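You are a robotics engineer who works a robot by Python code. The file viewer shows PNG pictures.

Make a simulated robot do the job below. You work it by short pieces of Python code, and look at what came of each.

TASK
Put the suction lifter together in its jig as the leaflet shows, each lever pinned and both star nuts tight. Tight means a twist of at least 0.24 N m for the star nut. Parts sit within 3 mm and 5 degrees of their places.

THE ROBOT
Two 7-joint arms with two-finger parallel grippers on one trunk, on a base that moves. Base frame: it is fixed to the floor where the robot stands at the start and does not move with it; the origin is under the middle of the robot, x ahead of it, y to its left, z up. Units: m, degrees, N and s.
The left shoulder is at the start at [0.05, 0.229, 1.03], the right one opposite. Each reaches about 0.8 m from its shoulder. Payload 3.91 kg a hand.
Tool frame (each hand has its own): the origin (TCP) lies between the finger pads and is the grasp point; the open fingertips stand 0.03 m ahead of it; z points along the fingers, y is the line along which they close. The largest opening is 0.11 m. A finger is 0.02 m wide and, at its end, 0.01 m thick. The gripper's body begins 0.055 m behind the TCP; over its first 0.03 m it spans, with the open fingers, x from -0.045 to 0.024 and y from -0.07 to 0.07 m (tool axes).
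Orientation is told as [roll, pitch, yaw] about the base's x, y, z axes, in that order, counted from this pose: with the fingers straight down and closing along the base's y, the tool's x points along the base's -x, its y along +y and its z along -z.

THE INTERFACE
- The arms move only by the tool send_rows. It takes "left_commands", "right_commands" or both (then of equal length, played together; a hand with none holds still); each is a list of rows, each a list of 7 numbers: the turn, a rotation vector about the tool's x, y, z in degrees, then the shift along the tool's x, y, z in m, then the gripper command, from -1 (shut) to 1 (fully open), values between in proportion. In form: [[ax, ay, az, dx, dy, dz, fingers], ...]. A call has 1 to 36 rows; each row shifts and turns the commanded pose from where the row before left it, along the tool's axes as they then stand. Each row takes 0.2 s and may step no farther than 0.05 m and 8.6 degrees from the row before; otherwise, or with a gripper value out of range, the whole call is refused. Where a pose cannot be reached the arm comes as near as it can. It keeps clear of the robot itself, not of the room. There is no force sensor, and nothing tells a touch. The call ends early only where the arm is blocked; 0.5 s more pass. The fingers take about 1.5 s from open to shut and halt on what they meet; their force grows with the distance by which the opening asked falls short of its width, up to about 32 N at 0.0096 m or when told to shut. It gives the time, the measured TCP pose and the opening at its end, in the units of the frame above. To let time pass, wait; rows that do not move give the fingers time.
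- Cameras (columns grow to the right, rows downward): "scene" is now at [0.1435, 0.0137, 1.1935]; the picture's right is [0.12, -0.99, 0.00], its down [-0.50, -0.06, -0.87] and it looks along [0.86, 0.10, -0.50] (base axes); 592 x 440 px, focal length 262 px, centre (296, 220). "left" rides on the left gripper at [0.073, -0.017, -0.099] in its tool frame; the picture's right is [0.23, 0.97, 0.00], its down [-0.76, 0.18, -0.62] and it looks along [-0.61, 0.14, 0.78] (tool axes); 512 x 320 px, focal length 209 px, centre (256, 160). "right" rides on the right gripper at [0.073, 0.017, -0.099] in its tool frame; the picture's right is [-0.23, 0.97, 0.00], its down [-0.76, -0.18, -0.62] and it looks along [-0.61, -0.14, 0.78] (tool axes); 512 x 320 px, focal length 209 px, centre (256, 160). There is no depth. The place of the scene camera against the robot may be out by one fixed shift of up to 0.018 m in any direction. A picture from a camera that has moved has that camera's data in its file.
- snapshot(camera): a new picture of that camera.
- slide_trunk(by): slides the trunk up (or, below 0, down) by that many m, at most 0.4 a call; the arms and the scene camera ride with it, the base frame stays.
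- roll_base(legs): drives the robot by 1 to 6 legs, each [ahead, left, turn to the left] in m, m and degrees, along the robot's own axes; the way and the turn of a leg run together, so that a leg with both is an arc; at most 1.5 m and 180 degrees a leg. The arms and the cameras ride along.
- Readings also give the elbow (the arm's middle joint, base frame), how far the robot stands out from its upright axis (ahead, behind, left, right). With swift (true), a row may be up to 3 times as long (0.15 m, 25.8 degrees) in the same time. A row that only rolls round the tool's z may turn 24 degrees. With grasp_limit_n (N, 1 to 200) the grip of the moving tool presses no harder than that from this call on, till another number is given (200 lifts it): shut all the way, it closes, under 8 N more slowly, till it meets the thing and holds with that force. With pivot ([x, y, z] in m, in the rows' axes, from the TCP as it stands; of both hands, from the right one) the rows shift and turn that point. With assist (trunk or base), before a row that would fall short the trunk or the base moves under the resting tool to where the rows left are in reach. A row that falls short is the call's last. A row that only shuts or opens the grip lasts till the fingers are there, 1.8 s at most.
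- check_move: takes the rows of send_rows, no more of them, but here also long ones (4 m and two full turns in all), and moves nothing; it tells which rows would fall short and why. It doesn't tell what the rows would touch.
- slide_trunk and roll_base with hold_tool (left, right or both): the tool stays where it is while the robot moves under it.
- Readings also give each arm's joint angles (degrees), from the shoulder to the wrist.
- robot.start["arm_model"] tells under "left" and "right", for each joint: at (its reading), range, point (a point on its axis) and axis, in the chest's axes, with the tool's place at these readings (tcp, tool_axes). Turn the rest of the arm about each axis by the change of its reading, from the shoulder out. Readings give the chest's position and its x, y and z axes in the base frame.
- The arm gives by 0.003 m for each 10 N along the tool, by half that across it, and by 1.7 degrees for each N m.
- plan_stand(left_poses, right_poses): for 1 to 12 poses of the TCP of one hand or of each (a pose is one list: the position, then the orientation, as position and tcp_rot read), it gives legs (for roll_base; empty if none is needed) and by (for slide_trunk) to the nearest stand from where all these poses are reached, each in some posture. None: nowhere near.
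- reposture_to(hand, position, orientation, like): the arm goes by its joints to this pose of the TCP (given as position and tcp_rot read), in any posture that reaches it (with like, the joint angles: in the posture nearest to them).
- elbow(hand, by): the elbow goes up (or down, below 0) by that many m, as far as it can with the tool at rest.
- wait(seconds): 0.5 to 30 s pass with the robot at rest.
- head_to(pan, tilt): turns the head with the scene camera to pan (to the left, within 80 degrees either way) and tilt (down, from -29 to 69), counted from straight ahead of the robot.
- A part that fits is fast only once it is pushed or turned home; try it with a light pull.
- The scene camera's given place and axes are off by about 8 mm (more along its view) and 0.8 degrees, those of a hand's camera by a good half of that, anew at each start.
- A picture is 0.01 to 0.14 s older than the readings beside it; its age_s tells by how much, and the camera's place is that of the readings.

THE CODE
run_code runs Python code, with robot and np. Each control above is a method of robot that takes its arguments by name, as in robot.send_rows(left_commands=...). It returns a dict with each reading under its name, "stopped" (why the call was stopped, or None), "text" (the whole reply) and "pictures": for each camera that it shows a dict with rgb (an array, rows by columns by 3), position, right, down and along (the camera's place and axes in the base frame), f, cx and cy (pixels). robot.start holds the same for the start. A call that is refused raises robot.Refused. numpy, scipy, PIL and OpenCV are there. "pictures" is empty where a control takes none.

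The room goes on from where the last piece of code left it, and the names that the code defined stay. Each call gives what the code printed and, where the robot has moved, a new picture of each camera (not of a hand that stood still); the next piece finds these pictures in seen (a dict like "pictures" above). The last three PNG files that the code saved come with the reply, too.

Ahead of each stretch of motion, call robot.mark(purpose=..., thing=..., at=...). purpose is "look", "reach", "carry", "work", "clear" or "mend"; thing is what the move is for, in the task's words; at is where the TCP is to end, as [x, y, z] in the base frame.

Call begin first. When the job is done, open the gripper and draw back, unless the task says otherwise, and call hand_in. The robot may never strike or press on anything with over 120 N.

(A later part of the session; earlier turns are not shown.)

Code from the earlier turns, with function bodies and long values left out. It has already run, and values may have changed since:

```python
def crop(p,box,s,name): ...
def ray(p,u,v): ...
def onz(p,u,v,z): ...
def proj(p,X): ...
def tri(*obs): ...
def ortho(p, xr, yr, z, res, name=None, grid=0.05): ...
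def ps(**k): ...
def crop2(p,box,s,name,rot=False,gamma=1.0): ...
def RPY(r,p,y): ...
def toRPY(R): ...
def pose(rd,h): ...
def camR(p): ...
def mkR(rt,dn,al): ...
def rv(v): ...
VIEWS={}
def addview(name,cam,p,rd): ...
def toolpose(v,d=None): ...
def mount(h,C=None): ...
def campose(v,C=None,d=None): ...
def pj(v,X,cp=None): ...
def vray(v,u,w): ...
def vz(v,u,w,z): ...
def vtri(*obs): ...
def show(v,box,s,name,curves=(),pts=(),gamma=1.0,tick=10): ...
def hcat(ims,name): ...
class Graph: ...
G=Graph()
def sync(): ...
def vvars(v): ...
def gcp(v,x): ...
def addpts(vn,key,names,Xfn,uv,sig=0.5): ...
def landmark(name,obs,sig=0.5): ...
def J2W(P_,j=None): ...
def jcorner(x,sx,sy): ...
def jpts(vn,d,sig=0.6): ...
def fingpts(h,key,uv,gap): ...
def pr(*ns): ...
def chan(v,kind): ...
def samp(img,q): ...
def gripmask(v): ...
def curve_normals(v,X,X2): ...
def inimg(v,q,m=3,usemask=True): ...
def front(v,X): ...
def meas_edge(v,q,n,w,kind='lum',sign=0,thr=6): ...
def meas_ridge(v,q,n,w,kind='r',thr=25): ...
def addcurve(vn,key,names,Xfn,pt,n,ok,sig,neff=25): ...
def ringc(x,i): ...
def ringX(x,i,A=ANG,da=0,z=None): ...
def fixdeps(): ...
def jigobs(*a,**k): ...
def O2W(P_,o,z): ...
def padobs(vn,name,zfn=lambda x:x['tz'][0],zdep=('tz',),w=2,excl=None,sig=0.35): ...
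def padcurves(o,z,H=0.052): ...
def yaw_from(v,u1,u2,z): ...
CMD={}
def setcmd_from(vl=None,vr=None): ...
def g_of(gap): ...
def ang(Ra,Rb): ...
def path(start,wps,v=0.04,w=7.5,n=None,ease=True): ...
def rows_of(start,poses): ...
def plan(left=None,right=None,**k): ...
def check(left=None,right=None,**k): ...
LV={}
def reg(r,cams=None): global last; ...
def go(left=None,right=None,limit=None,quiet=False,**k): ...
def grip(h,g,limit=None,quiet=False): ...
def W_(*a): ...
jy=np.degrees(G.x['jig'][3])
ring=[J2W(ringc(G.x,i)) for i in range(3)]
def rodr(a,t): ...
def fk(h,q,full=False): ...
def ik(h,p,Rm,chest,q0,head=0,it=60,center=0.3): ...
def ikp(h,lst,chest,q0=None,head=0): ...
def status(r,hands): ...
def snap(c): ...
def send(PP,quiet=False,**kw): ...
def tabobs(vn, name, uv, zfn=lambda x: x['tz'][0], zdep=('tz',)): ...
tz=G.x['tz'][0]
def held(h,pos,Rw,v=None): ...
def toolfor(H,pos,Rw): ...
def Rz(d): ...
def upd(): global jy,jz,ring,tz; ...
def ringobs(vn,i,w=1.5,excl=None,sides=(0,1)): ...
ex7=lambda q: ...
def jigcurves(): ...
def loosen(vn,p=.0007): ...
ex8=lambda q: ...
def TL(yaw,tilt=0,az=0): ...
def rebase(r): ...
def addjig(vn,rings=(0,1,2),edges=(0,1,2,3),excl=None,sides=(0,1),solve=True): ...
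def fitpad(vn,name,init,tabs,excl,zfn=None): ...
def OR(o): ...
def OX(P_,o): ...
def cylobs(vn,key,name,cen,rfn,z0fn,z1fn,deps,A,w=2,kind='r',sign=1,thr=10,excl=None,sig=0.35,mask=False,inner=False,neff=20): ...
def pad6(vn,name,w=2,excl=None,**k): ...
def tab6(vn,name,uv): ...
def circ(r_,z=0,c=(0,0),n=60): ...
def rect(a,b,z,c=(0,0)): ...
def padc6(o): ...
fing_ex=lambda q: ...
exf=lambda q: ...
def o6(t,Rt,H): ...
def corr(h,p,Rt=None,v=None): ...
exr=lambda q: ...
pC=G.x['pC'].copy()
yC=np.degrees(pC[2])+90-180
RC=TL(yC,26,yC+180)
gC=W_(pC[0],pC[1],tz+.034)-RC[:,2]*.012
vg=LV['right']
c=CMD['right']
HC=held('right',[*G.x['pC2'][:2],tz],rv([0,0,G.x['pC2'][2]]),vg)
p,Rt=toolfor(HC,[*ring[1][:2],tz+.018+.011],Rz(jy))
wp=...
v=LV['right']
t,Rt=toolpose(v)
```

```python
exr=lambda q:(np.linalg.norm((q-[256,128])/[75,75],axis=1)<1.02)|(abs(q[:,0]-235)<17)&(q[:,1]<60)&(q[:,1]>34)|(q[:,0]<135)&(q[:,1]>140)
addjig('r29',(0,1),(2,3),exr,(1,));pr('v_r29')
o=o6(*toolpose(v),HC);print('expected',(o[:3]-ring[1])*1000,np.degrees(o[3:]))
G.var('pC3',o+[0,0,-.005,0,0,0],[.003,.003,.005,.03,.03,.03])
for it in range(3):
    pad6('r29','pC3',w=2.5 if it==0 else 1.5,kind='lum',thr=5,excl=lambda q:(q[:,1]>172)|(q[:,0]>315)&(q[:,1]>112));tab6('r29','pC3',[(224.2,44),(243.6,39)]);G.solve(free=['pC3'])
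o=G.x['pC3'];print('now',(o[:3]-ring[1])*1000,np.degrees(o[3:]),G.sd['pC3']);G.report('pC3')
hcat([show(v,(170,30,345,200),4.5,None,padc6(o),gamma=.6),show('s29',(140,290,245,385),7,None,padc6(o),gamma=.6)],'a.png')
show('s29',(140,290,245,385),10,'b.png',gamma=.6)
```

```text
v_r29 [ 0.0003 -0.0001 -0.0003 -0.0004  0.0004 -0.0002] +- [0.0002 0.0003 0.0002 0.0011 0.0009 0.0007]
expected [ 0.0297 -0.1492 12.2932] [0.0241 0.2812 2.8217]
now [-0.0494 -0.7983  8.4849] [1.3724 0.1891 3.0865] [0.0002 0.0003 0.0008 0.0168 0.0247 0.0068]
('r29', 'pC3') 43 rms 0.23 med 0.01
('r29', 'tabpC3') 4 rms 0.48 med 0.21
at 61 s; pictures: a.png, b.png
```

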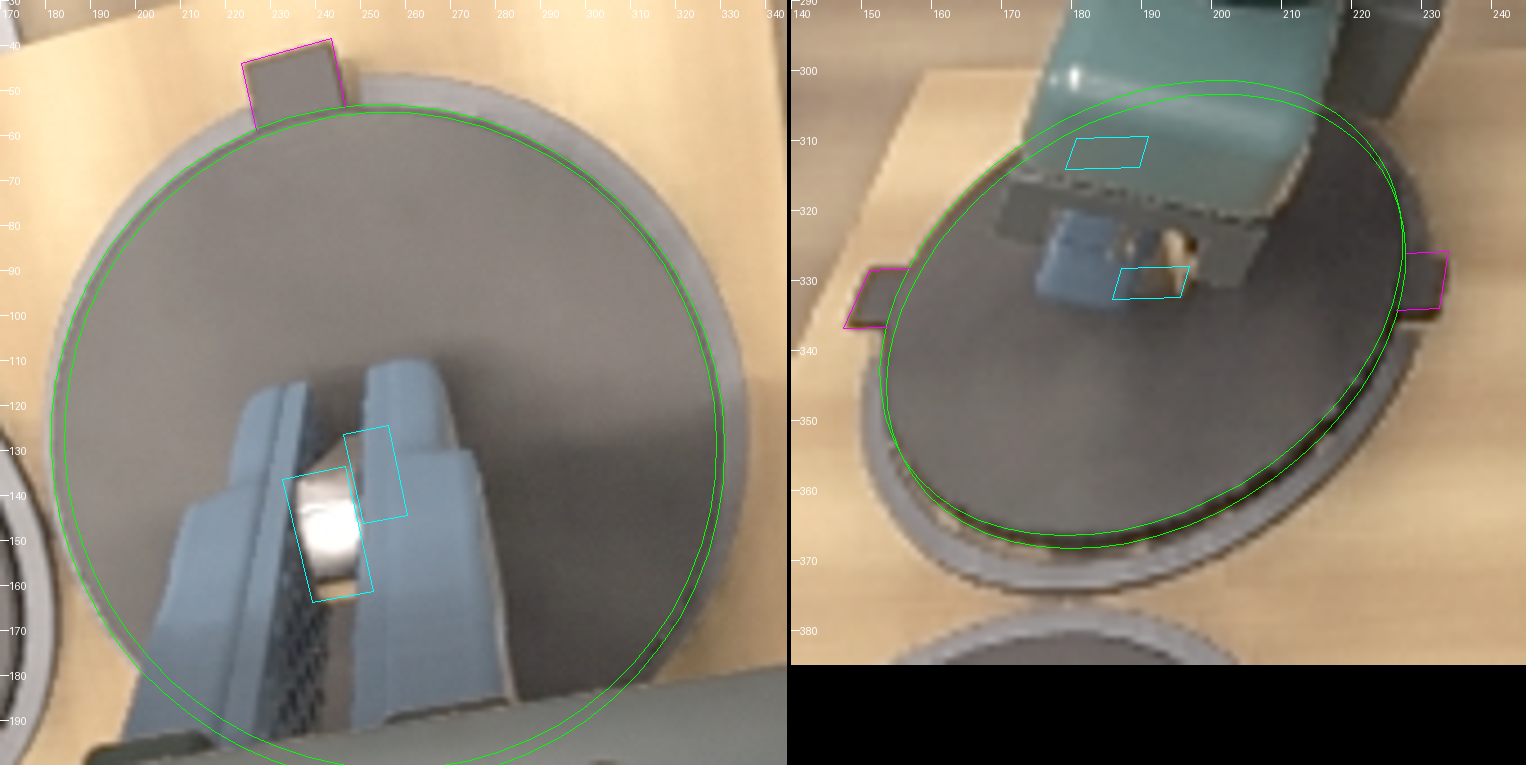

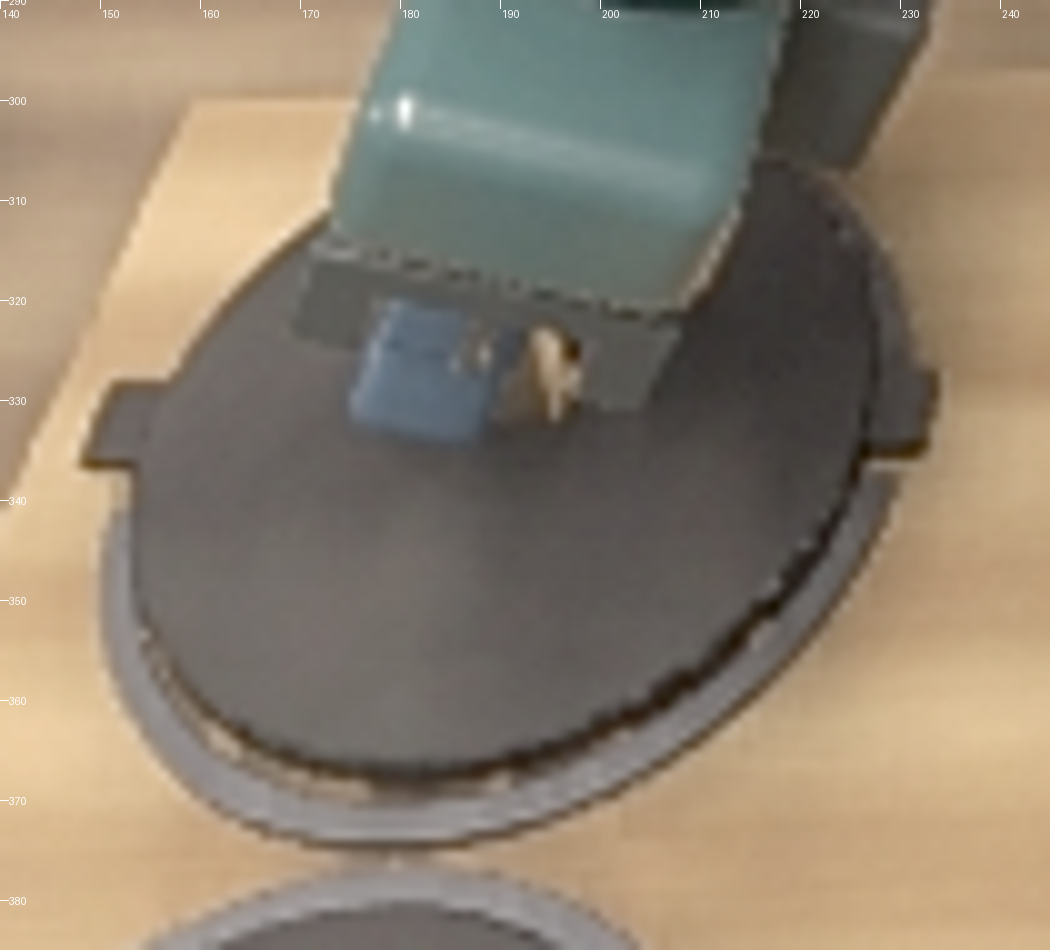

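```python
c=CMD['right']
r=go(right=[(c[0]+[0,.0009,-.0068],None,None,.005)])
n=LV['right']['name']
addjig(n,(0,1),(2,3),exr,(1,))
H3=held('right',o[:3],OR(o),VIEWS['r29']);oo=o6(*toolpose(LV['right']),H3);print((oo[:3]-ring[1])*1000,np.degrees(oo[3:]))
show(LV['right'],(160,20,360,200),6.5,'a.png',gamma=.7)
```

```text
right pos [0.8436 0.1337 0.8875] rpy [ -0.3  25.5 -87.3] gap 0.0077 | off cmd mm [0.2 0.4 2.1] deg [-0.21  0.12 -0.01] 
   joints [85.0, -0.4, -92.8, 85.7, -91.3, 61.6, -7.3] elbow [0.8089, -0.248, 1.0793]
t 61.7 stopped None chest [0.4505, -0.0396, 1.1047] views ['s30', 'r30']
[ 0.0388 -0.1346  4.1835] [1.1395 0.1035 3.0685]
at 62 s; pictures: scene, right, a.png
```

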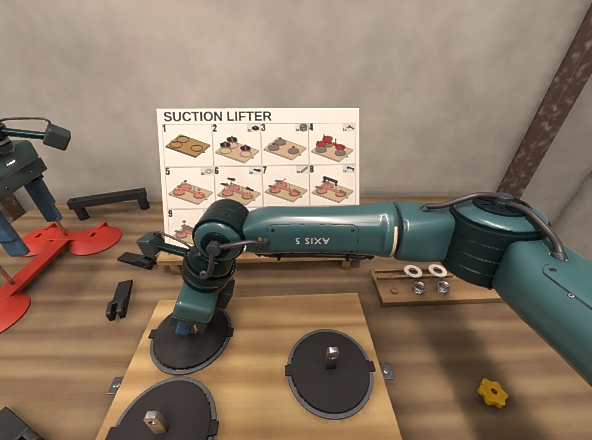

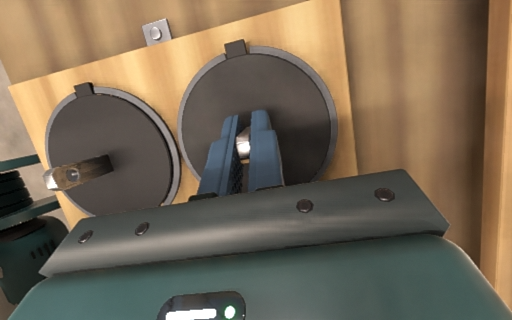

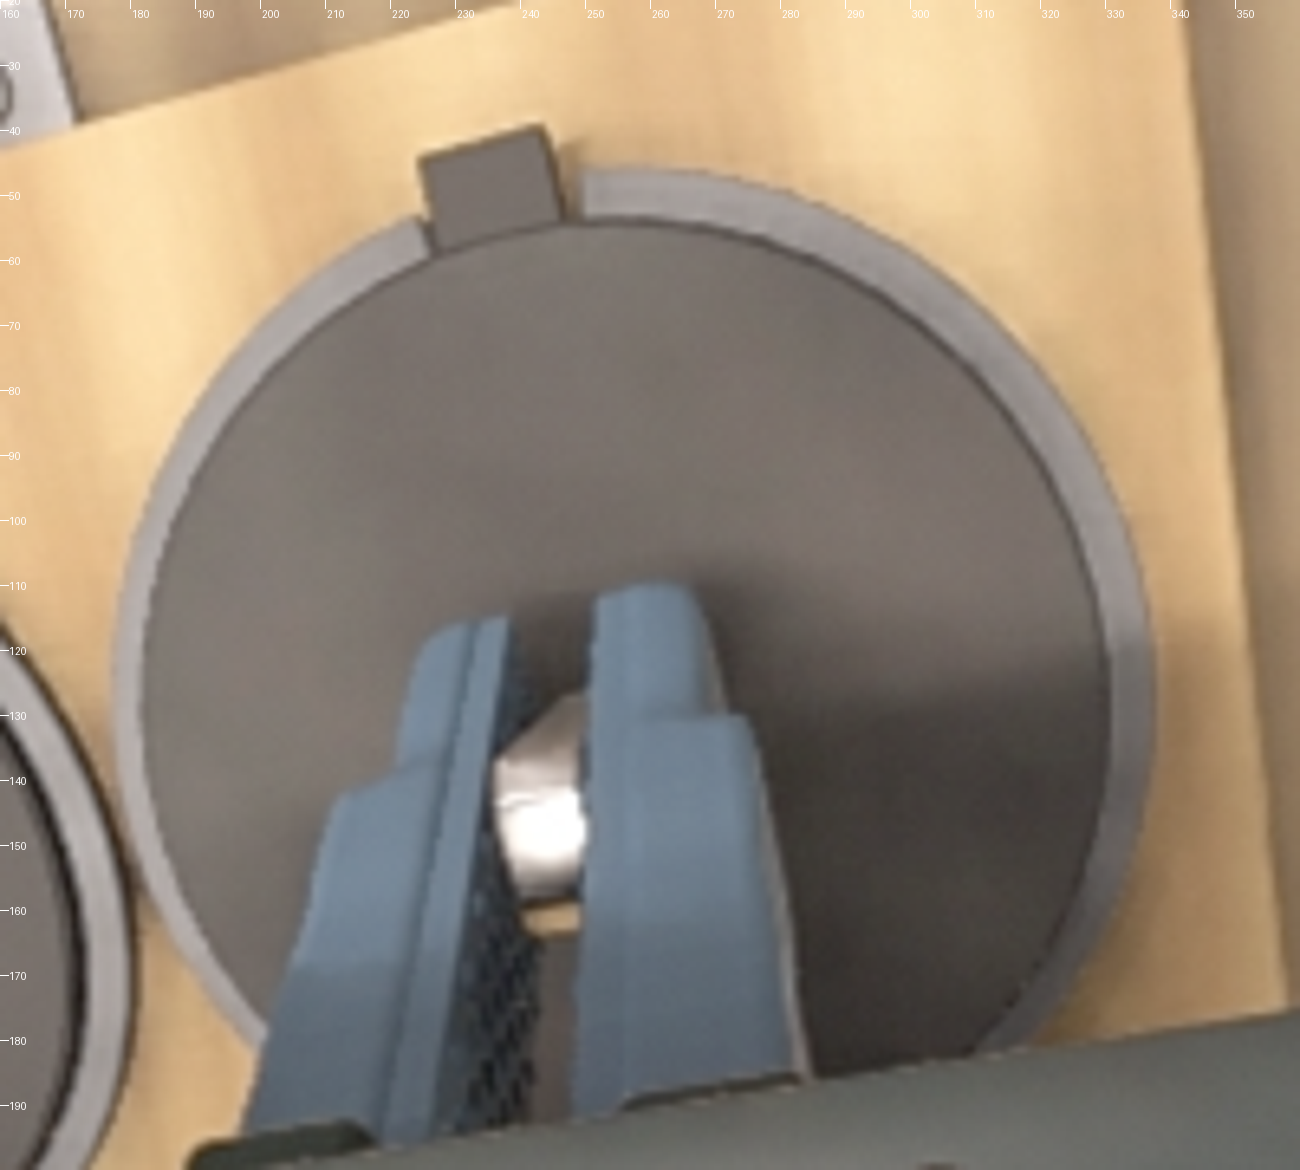

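```python
vv=robot.snapshot(camera='right')['pictures']['right'];print(vv['position'],np.abs(vv['rgb'].astype(float)-LV['right']['rgb']).mean())
addjig('s30',(0,1,2),(1,2,3),lambda q:(q[:,1]<325)&(q[:,0]>160)&(q[:,0]<262),(1,))
G.var('pC4',oo,[.002,.002,.003,.02,.02,.02])
for it in range(3):
    pad6('r30','pC4',w=1.5,kind='lum',thr=5,excl=lambda q:(q[:,1]>172)|(q[:,0]>315)&(q[:,1]>112));tab6('r30','pC4',[(224.2,44),(243.6,39)])
    pad6('s30','pC4',w=1.5,kind='lum',thr=8,excl=lambda q:(q[:,1]<340));G.solve(free=['pC4'])
o=G.x['pC4'];print('now',(o[:3]-ring[1])*1000,np.degrees(o[3:]),G.sd['pC4']);G.report('pC4')
show('s30',(140,300,390,440),6,'a.png',gamma=.6)
show('r30',(30,70,200,230),8,'b.png',gamma=.6)
```

```text
[0.8602 0.1583 1.0073] 1.8195760091145834
now [-0.0786 -0.0007  4.2944] [ 1.1282 -0.5458  2.9816] [0.0001 0.0002 0.0005 0.0068 0.0113 0.0049]
('r30', 'pC4') 43 rms 0.39 med -0.19
('r30', 'tabpC4') 4 rms 0.44 med -0.11
('s30', 'pC4') 39 rms 0.81 med -0.29
at 62 s; pictures: a.png, b.png
```

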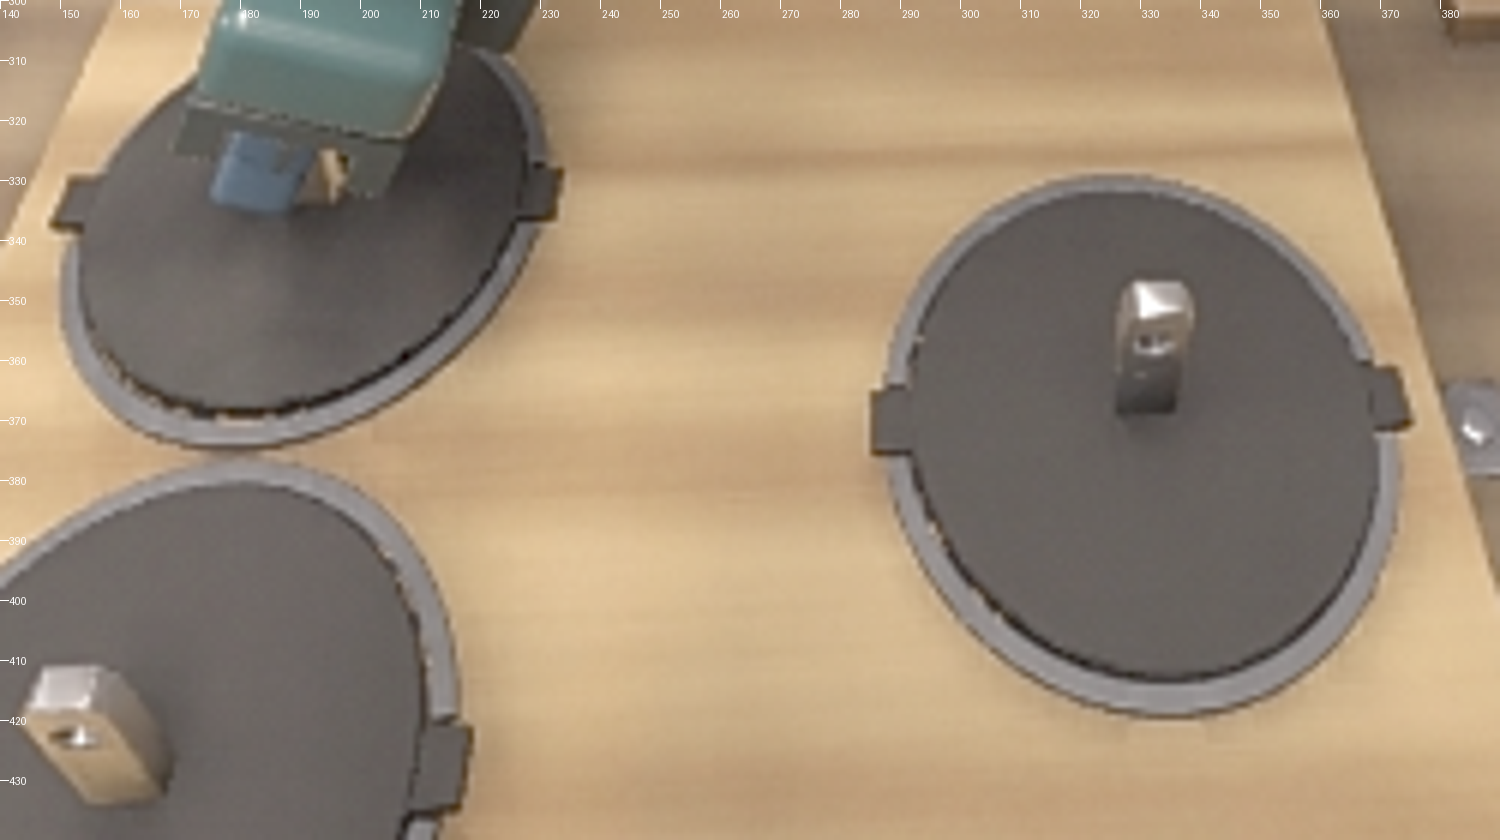

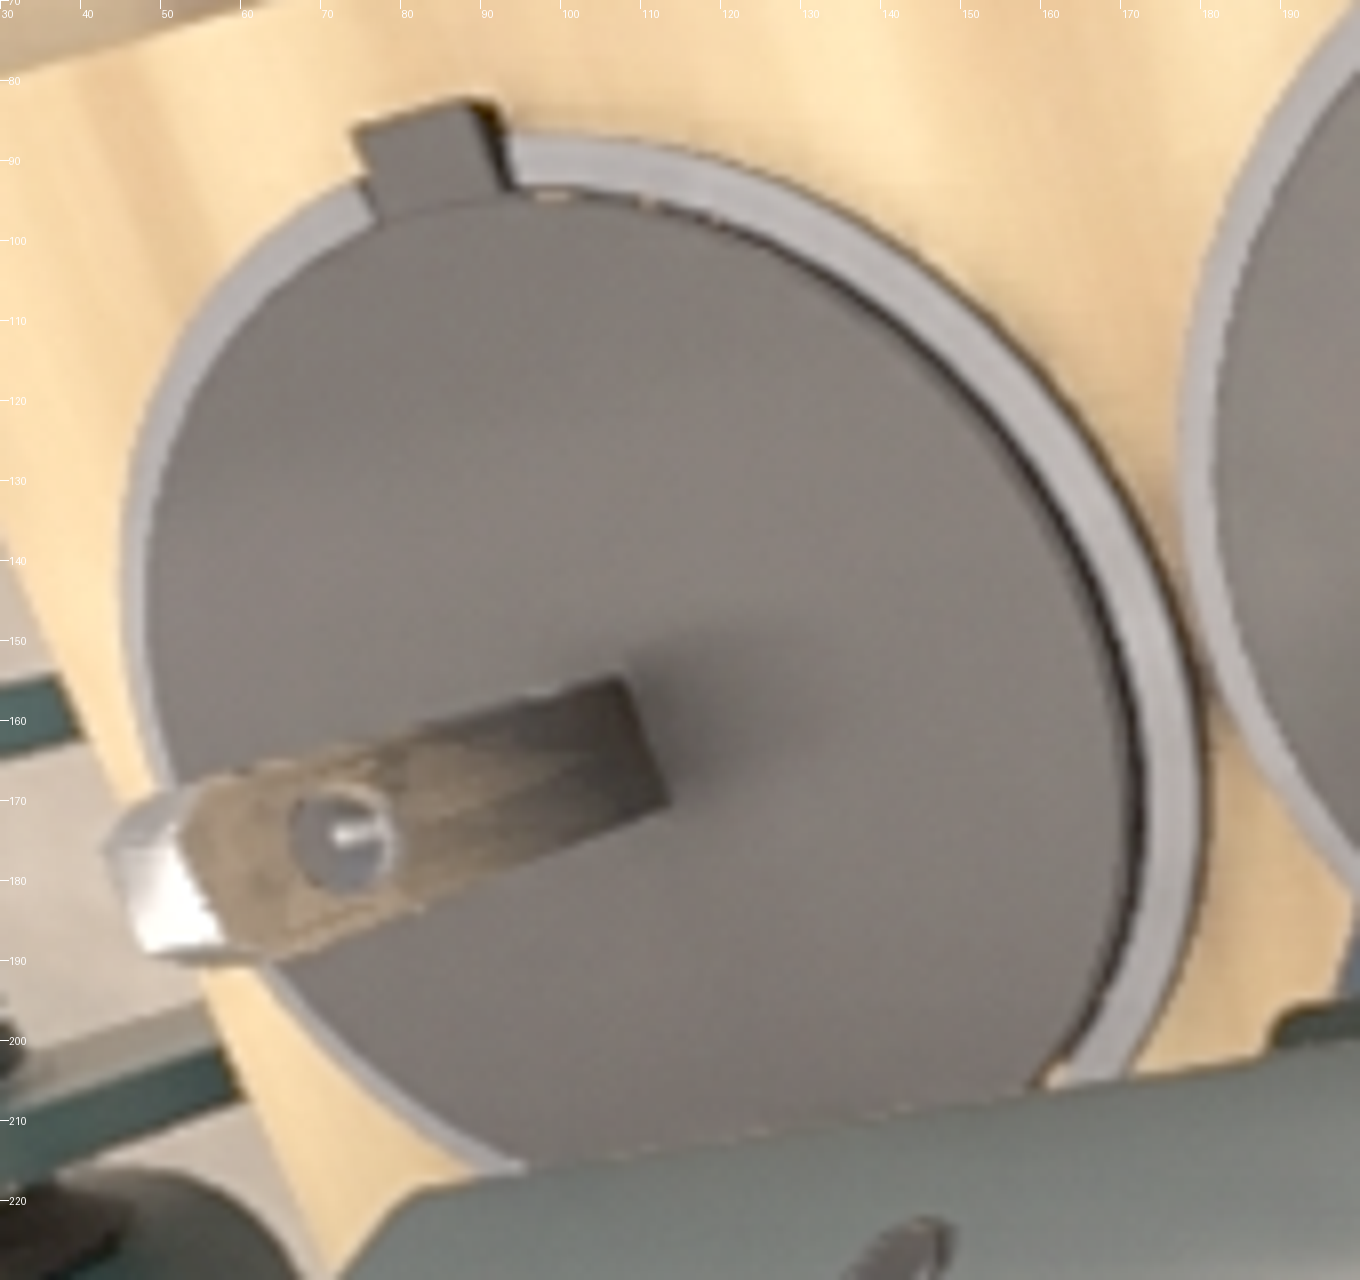

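```python
def vplane(v,u,w,p0,n):
    o,d=vray(v,u,w);return o+d*((np.array(p0)-o)@n)/(d@n)
def W2J(X): j=G.x['jig'];return (np.asarray(X)-j[:3])@rv([0,0,j[3]])
ex=Rz(jy)[:,0];ey=Rz(jy)[:,1]
v=VIEWS['r30']
for nm,uv in dict(hole=(73,175.5),h_top=(66,176.5),h_bot=(80,174.5),h_a=(71,168.5),h_b=(75,182),t1=(52.3,177),t2=(57.5,188.5),b1=(107.8,154.5),b2=(113.8,170),sh1=(57,167.7),sh2=(64,190)).items():
    print(nm,((W2J(vplane(v,*uv,ring[0]+ex*.004,ex))-ringc(G.x,0))*1000).round(1))
c=CMD['right']
r=go(right=[(c[0]+[0,.0002,-.003],None,None,.005)])
n=LV['right']['name']
addjig(n,(0,1),(2,3),exr,(1,))
H3=held('right',o[:3],OR(o),VIEWS['r30']);oo=o6(*toolpose(LV['right']),H3);print((oo[:3]-ring[1])*1000,np.degrees(oo[3:]))
show(LV['right'],(160,20,360,200),6.5,'a.png',gamma=.7)
```

```text
hole [ 4.  -0.  43.8]
h_top [ 4.   0.8 48.6]
h_bot [ 4.  -0.9 38.7]
h_a [ 4.   5.2 43.2]
h_b [ 4.  -4.9 44.3]
t1 [ 4.   3.3 56.9]
t2 [ 4.  -5.  56.8]
b1 [4.  7.8 8.4]
b2 [ 4.  -6.7  8.2]
sh1 [ 4.   8.3 51.8]
sh2 [ 4.  -7.5 53.4]
right pos [0.8437 0.1333 0.8876] rpy [ -0.2  25.2 -87.1] gap 0.0077 | off cmd mm [ 0.3 -0.2  5.2] deg [-0.51  0.03  0.07] 
   joints [85.1, -0.6, -92.9, 85.6, -91.4, 61.7, -7.3] elbow [0.8094, -0.2486, 1.0754]
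t 62.1 stopped None chest [0.45, -0.0403, 1.1053] views ['s31', 'r31']
[-0.0064  0.0164  3.7527] [ 0.8258 -0.363   3.1004]
at 62 s; pictures: scene, a.png
```

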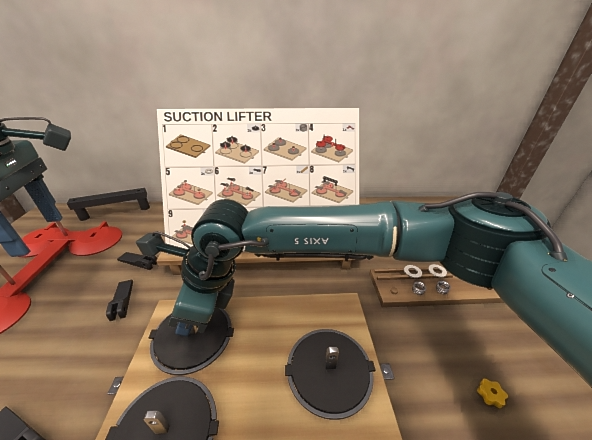

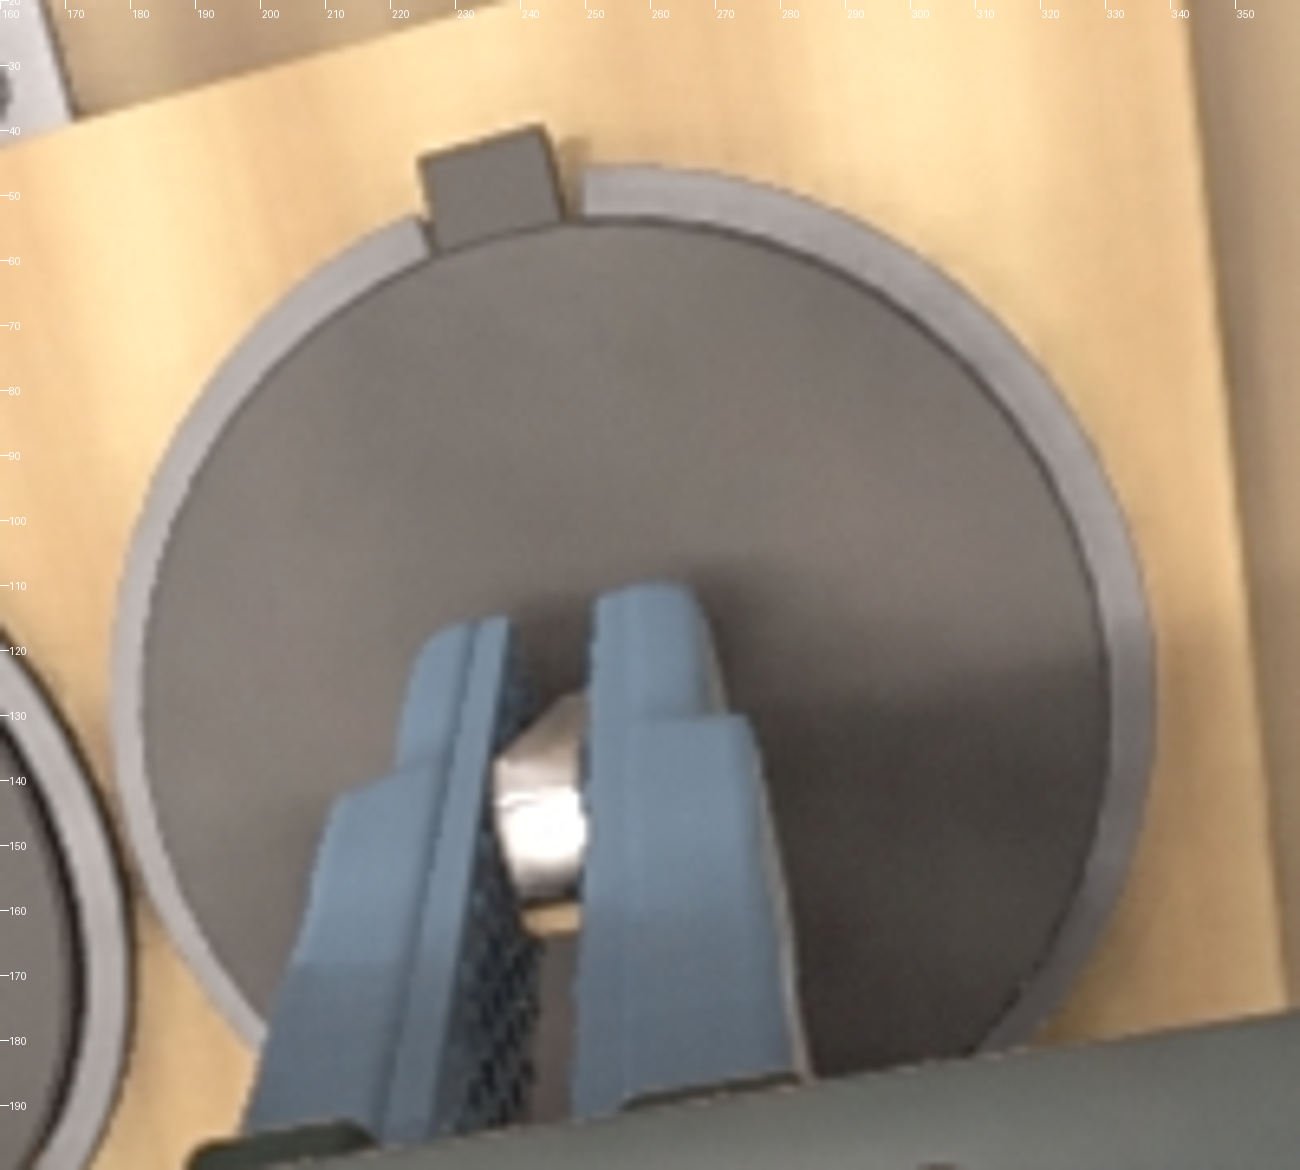

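```python
c=CMD['right'];p=c[0]+[0,0,.0042]
robot.mark(purpose='clear',thing='third suction pad',at=list(p+[0,-.02,.05]))
send({'right':[(p,c[1],-1.),(p,c[1],-1.)]},quiet=True)
r=grip('right',g_of(.034))
hcat([show(LV['right'],(160,20,360,200),4.5,None,gamma=.7),show(LV['scene'],(140,290,245,385),7,None,gamma=.6)],'a.png')
```

```text
right pos [0.8424 0.1344 0.8872] rpy [ -0.2  25.8 -87.3] gap 0.0339 | off cmd mm [-1.   0.9  0.6] deg [ 0.05  0.09 -0.04] 
   joints [84.9, -0.4, -92.8, 86.0, -91.6, 61.2, -7.1] elbow [0.8097, -0.2457, 1.0763]
t 63.4 stopped None chest [0.4505, -0.0401, 1.1051] views ['s33', 'r33']
at 63 s; pictures: scene, right, a.png
```

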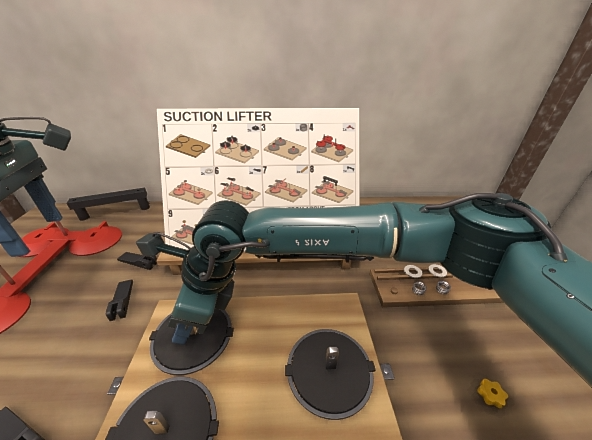

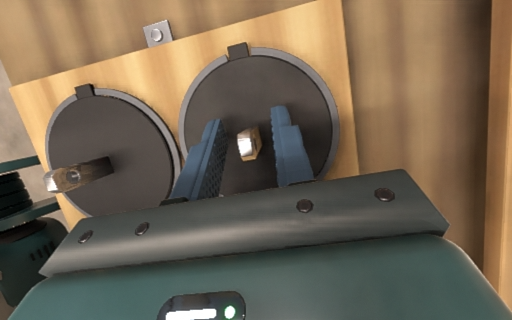

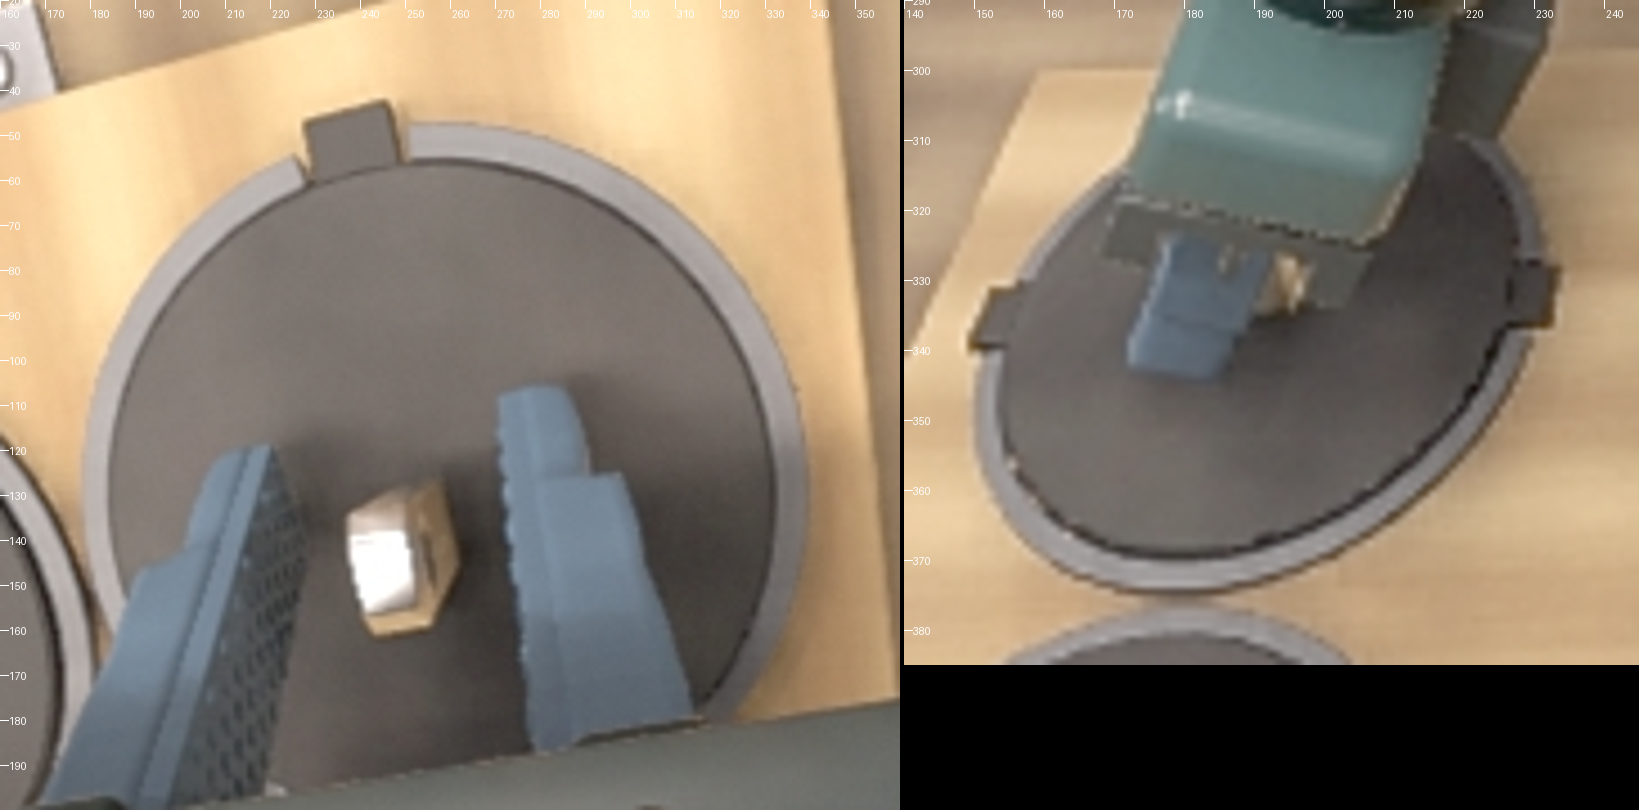

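```python
show('s13',(365,258,550,312),8.5,'a.png',gamma=.8,tick=5)
show('r13',(125,85,310,175),8.5,'b.png',gamma=.8,tick=5)
show('s1',(380,212,565,258),8.5,'c.png',gamma=.8,tick=5)
```

```text
at 63 s; pictures: a.png, b.png, c.png
```

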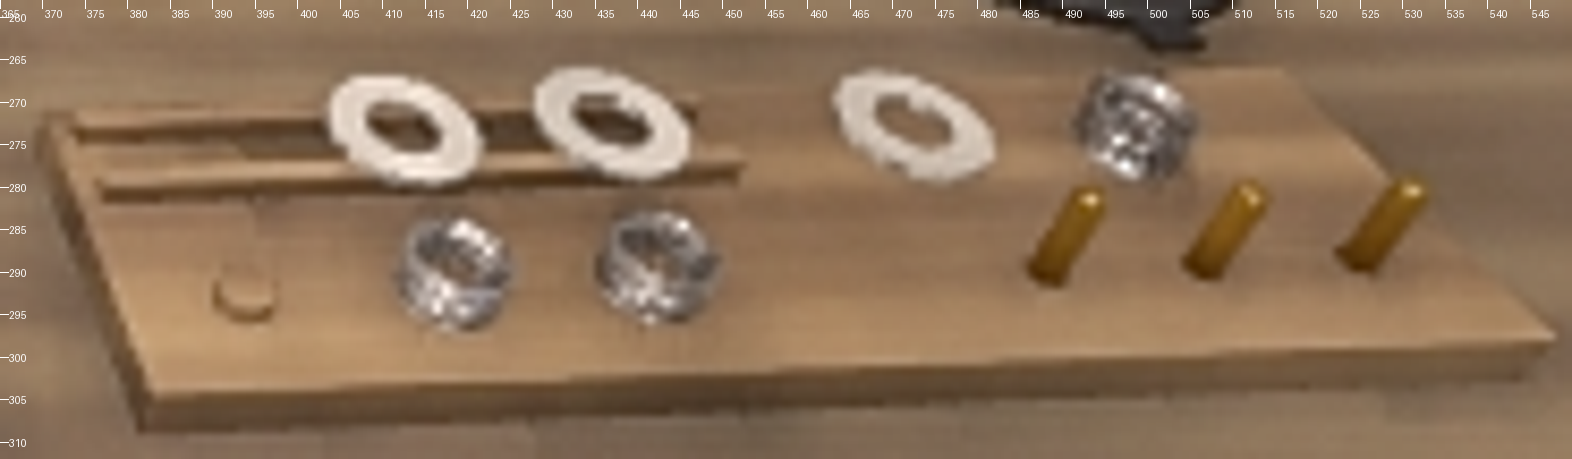

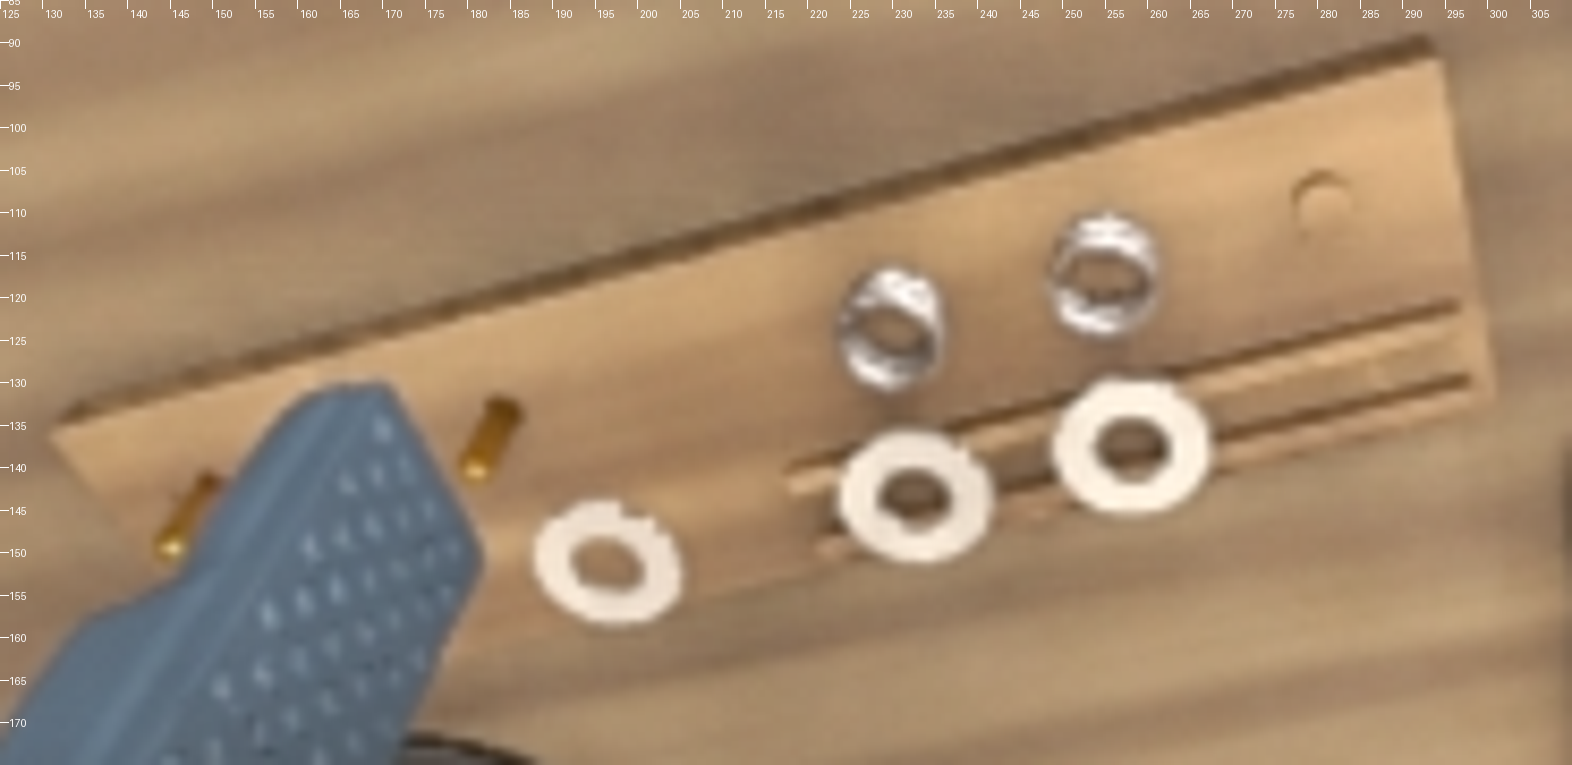

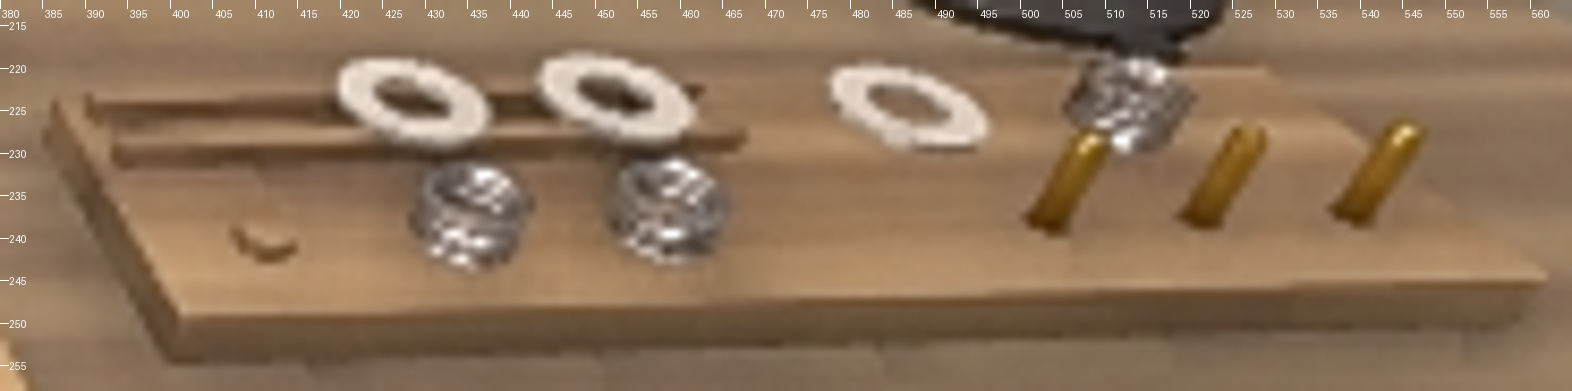

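```python
LM={'trFL':{'s13':(382.2,304.5),'r13':(294.5,91.8),'s1':(401,249)},'trFR':{'s13':(548,297.5),'r13':(130.5,136),'s1':(562,244.5)},
'spr1':{'s13':(418.2,290.2),'r13':(255,117.2),'s1':(435.3,237.2)},'spr2':{'s13':(442.2,289.4),'r13':(230,123.6),'s1':(458.6,236.6)},
'spr3':{'s13':(498.6,273.2),'s1':(512.6,224),'r1':(171.7,180.8)},
'wash1':{'s13':(412.6,273.2),'r13':(258.2,137.6)},'wash2':{'s13':(437,272.4),'r13':(232.7,143.5)},'wash3':{'s13':(472.5,272.7),'r13':(196.4,151.3)},
'pin1b':{'s13':(488,290),'r13':(184.2,133.6),'s1':(503.3,238)},'pin1t':{'s13':(493.2,281.5),'r13':(181,140),'s1':(508.2,228.6)},
'pin3b':{'s13':(524.6,288.4),'r13':(149.3,142.3),'s1':(538.8,237)},'pin3t':{'s13':(531,280.2),'r13':(145.2,149.2),'s1':(545.3,227.6)},
'pin2b':{'s13':(506.4,289.2),'s1':(521.2,237.5)},'pin2t':{'s13':(512.2,280.8),'s1':(526.8,228)},'peg':{'s13':(393.8,292.6),'r13':(280.8,109.2),'s1':(411.2,239.6)}}
for n,ob in LM.items(): landmark(n,ob,0.5)
G.solve();upd()
for n in LM: print(n,G.x[n].round(4),(G.sd[n]*1000).round(1))
pr('jig','tz')
v=VIEWS['r13']
print('spring OD',np.linalg.norm(vz(v,248.3,118.5,.842)-vz(v,261.7,116,.842)),'washer OD',np.linalg.norm(vz(v,248.8,139.5,.843)-vz(v,267.5,135.5,.843)),'ID',np.linalg.norm(vz(v,253.8,138.7,.843)-vz(v,262.8,136.7,.843)))
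```

```text
trFL [ 0.9135 -0.2099  0.8334] [1.2 0.7 1.7]
trFR [ 0.9306 -0.5502  0.834 ] [2.  3.  2.6]
spr1 [ 0.9417 -0.2888  0.8423] [1.5 1.  1.9]
spr2 [ 0.9441 -0.3389  0.8422] [1.6 1.3 2. ]
spr3 [ 0.9874 -0.481   0.8448] [3.5 3.7 3.4]
wash1 [ 0.9856 -0.2926  0.8456] [1.8 1.  2. ]
wash2 [ 0.9874 -0.3463  0.8461] [1.9 1.3 2.1]
wash3 [ 0.995  -0.4313  0.8378] [2.2 2.  2.4]
pin1b [ 0.9485 -0.4384  0.8358] [1.9 2.1 2.4]
pin1t [ 0.9478 -0.437   0.8614] [1.9 2.  2.2]
pin3b [ 0.9533 -0.519   0.835 ] [2.2 2.9 2.6]
pin3t [ 0.952  -0.517   0.8613] [2.2 2.8 2.4]
pin2b [ 0.9493 -0.4768  0.8369] [5.3 6.1 5.1]
pin2t [ 0.9509 -0.4781  0.8607] [5.2 6.1 4.7]
peg [ 0.9388 -0.239   0.8378] [1.4 0.8 1.8]
jig [0.7812 0.0234 0.8358 0.0496] +- [0.0002 0.0002 0.0004 0.0005]
tz [0.8192] +- [0.0004]
spring OD 0.025799657188400396 washer OD 0.03881651744500668 ID 0.018737247712715004
at 63 s; pictures: none, as the robot has not moved
```

```python
trz=0.834;sp=G.x['spr1'].copy();RS=RPY(0,0,-177)
c=CMD['right']
wp=[(c[0]+[0,-.018,.045],None,g_of(.036),.03),(W_(.87,-.08,.975),TL(-130,10,90),None),(W_(sp[0]-.005,sp[1]+.01,.93),RS,None),(W_(sp[0],sp[1],.90),RS,g_of(.038),.02)]
check(right=wp)
robot.mark(purpose='reach',thing='first spring',at=[sp[0],sp[1],trz+.033])
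r=go(right=wp)
show(LV['right'],(130,20,380,200),6,'a.png',pts=[G.x[n] for n in LM],gamma=.8)
```

```text
18 rows: every row is in reach
right pos [ 0.9422 -0.2893  0.8987] rpy [  -0.    -0.3 -177. ] gap 0.0379 | off cmd mm [ 0.5 -0.5 -1.3] deg [-0.01  0.3  -0.04] 
   joints [94.3, 48.9, -99.3, 94.9, -87.5, 83.9, 42.7] elbow [0.7214, -0.4899, 1.1213]
t 67.7 stopped None chest [0.4508, -0.0403, 1.1084] views ['s34', 'r34']
at 68 s; pictures: scene, right, a.png
```

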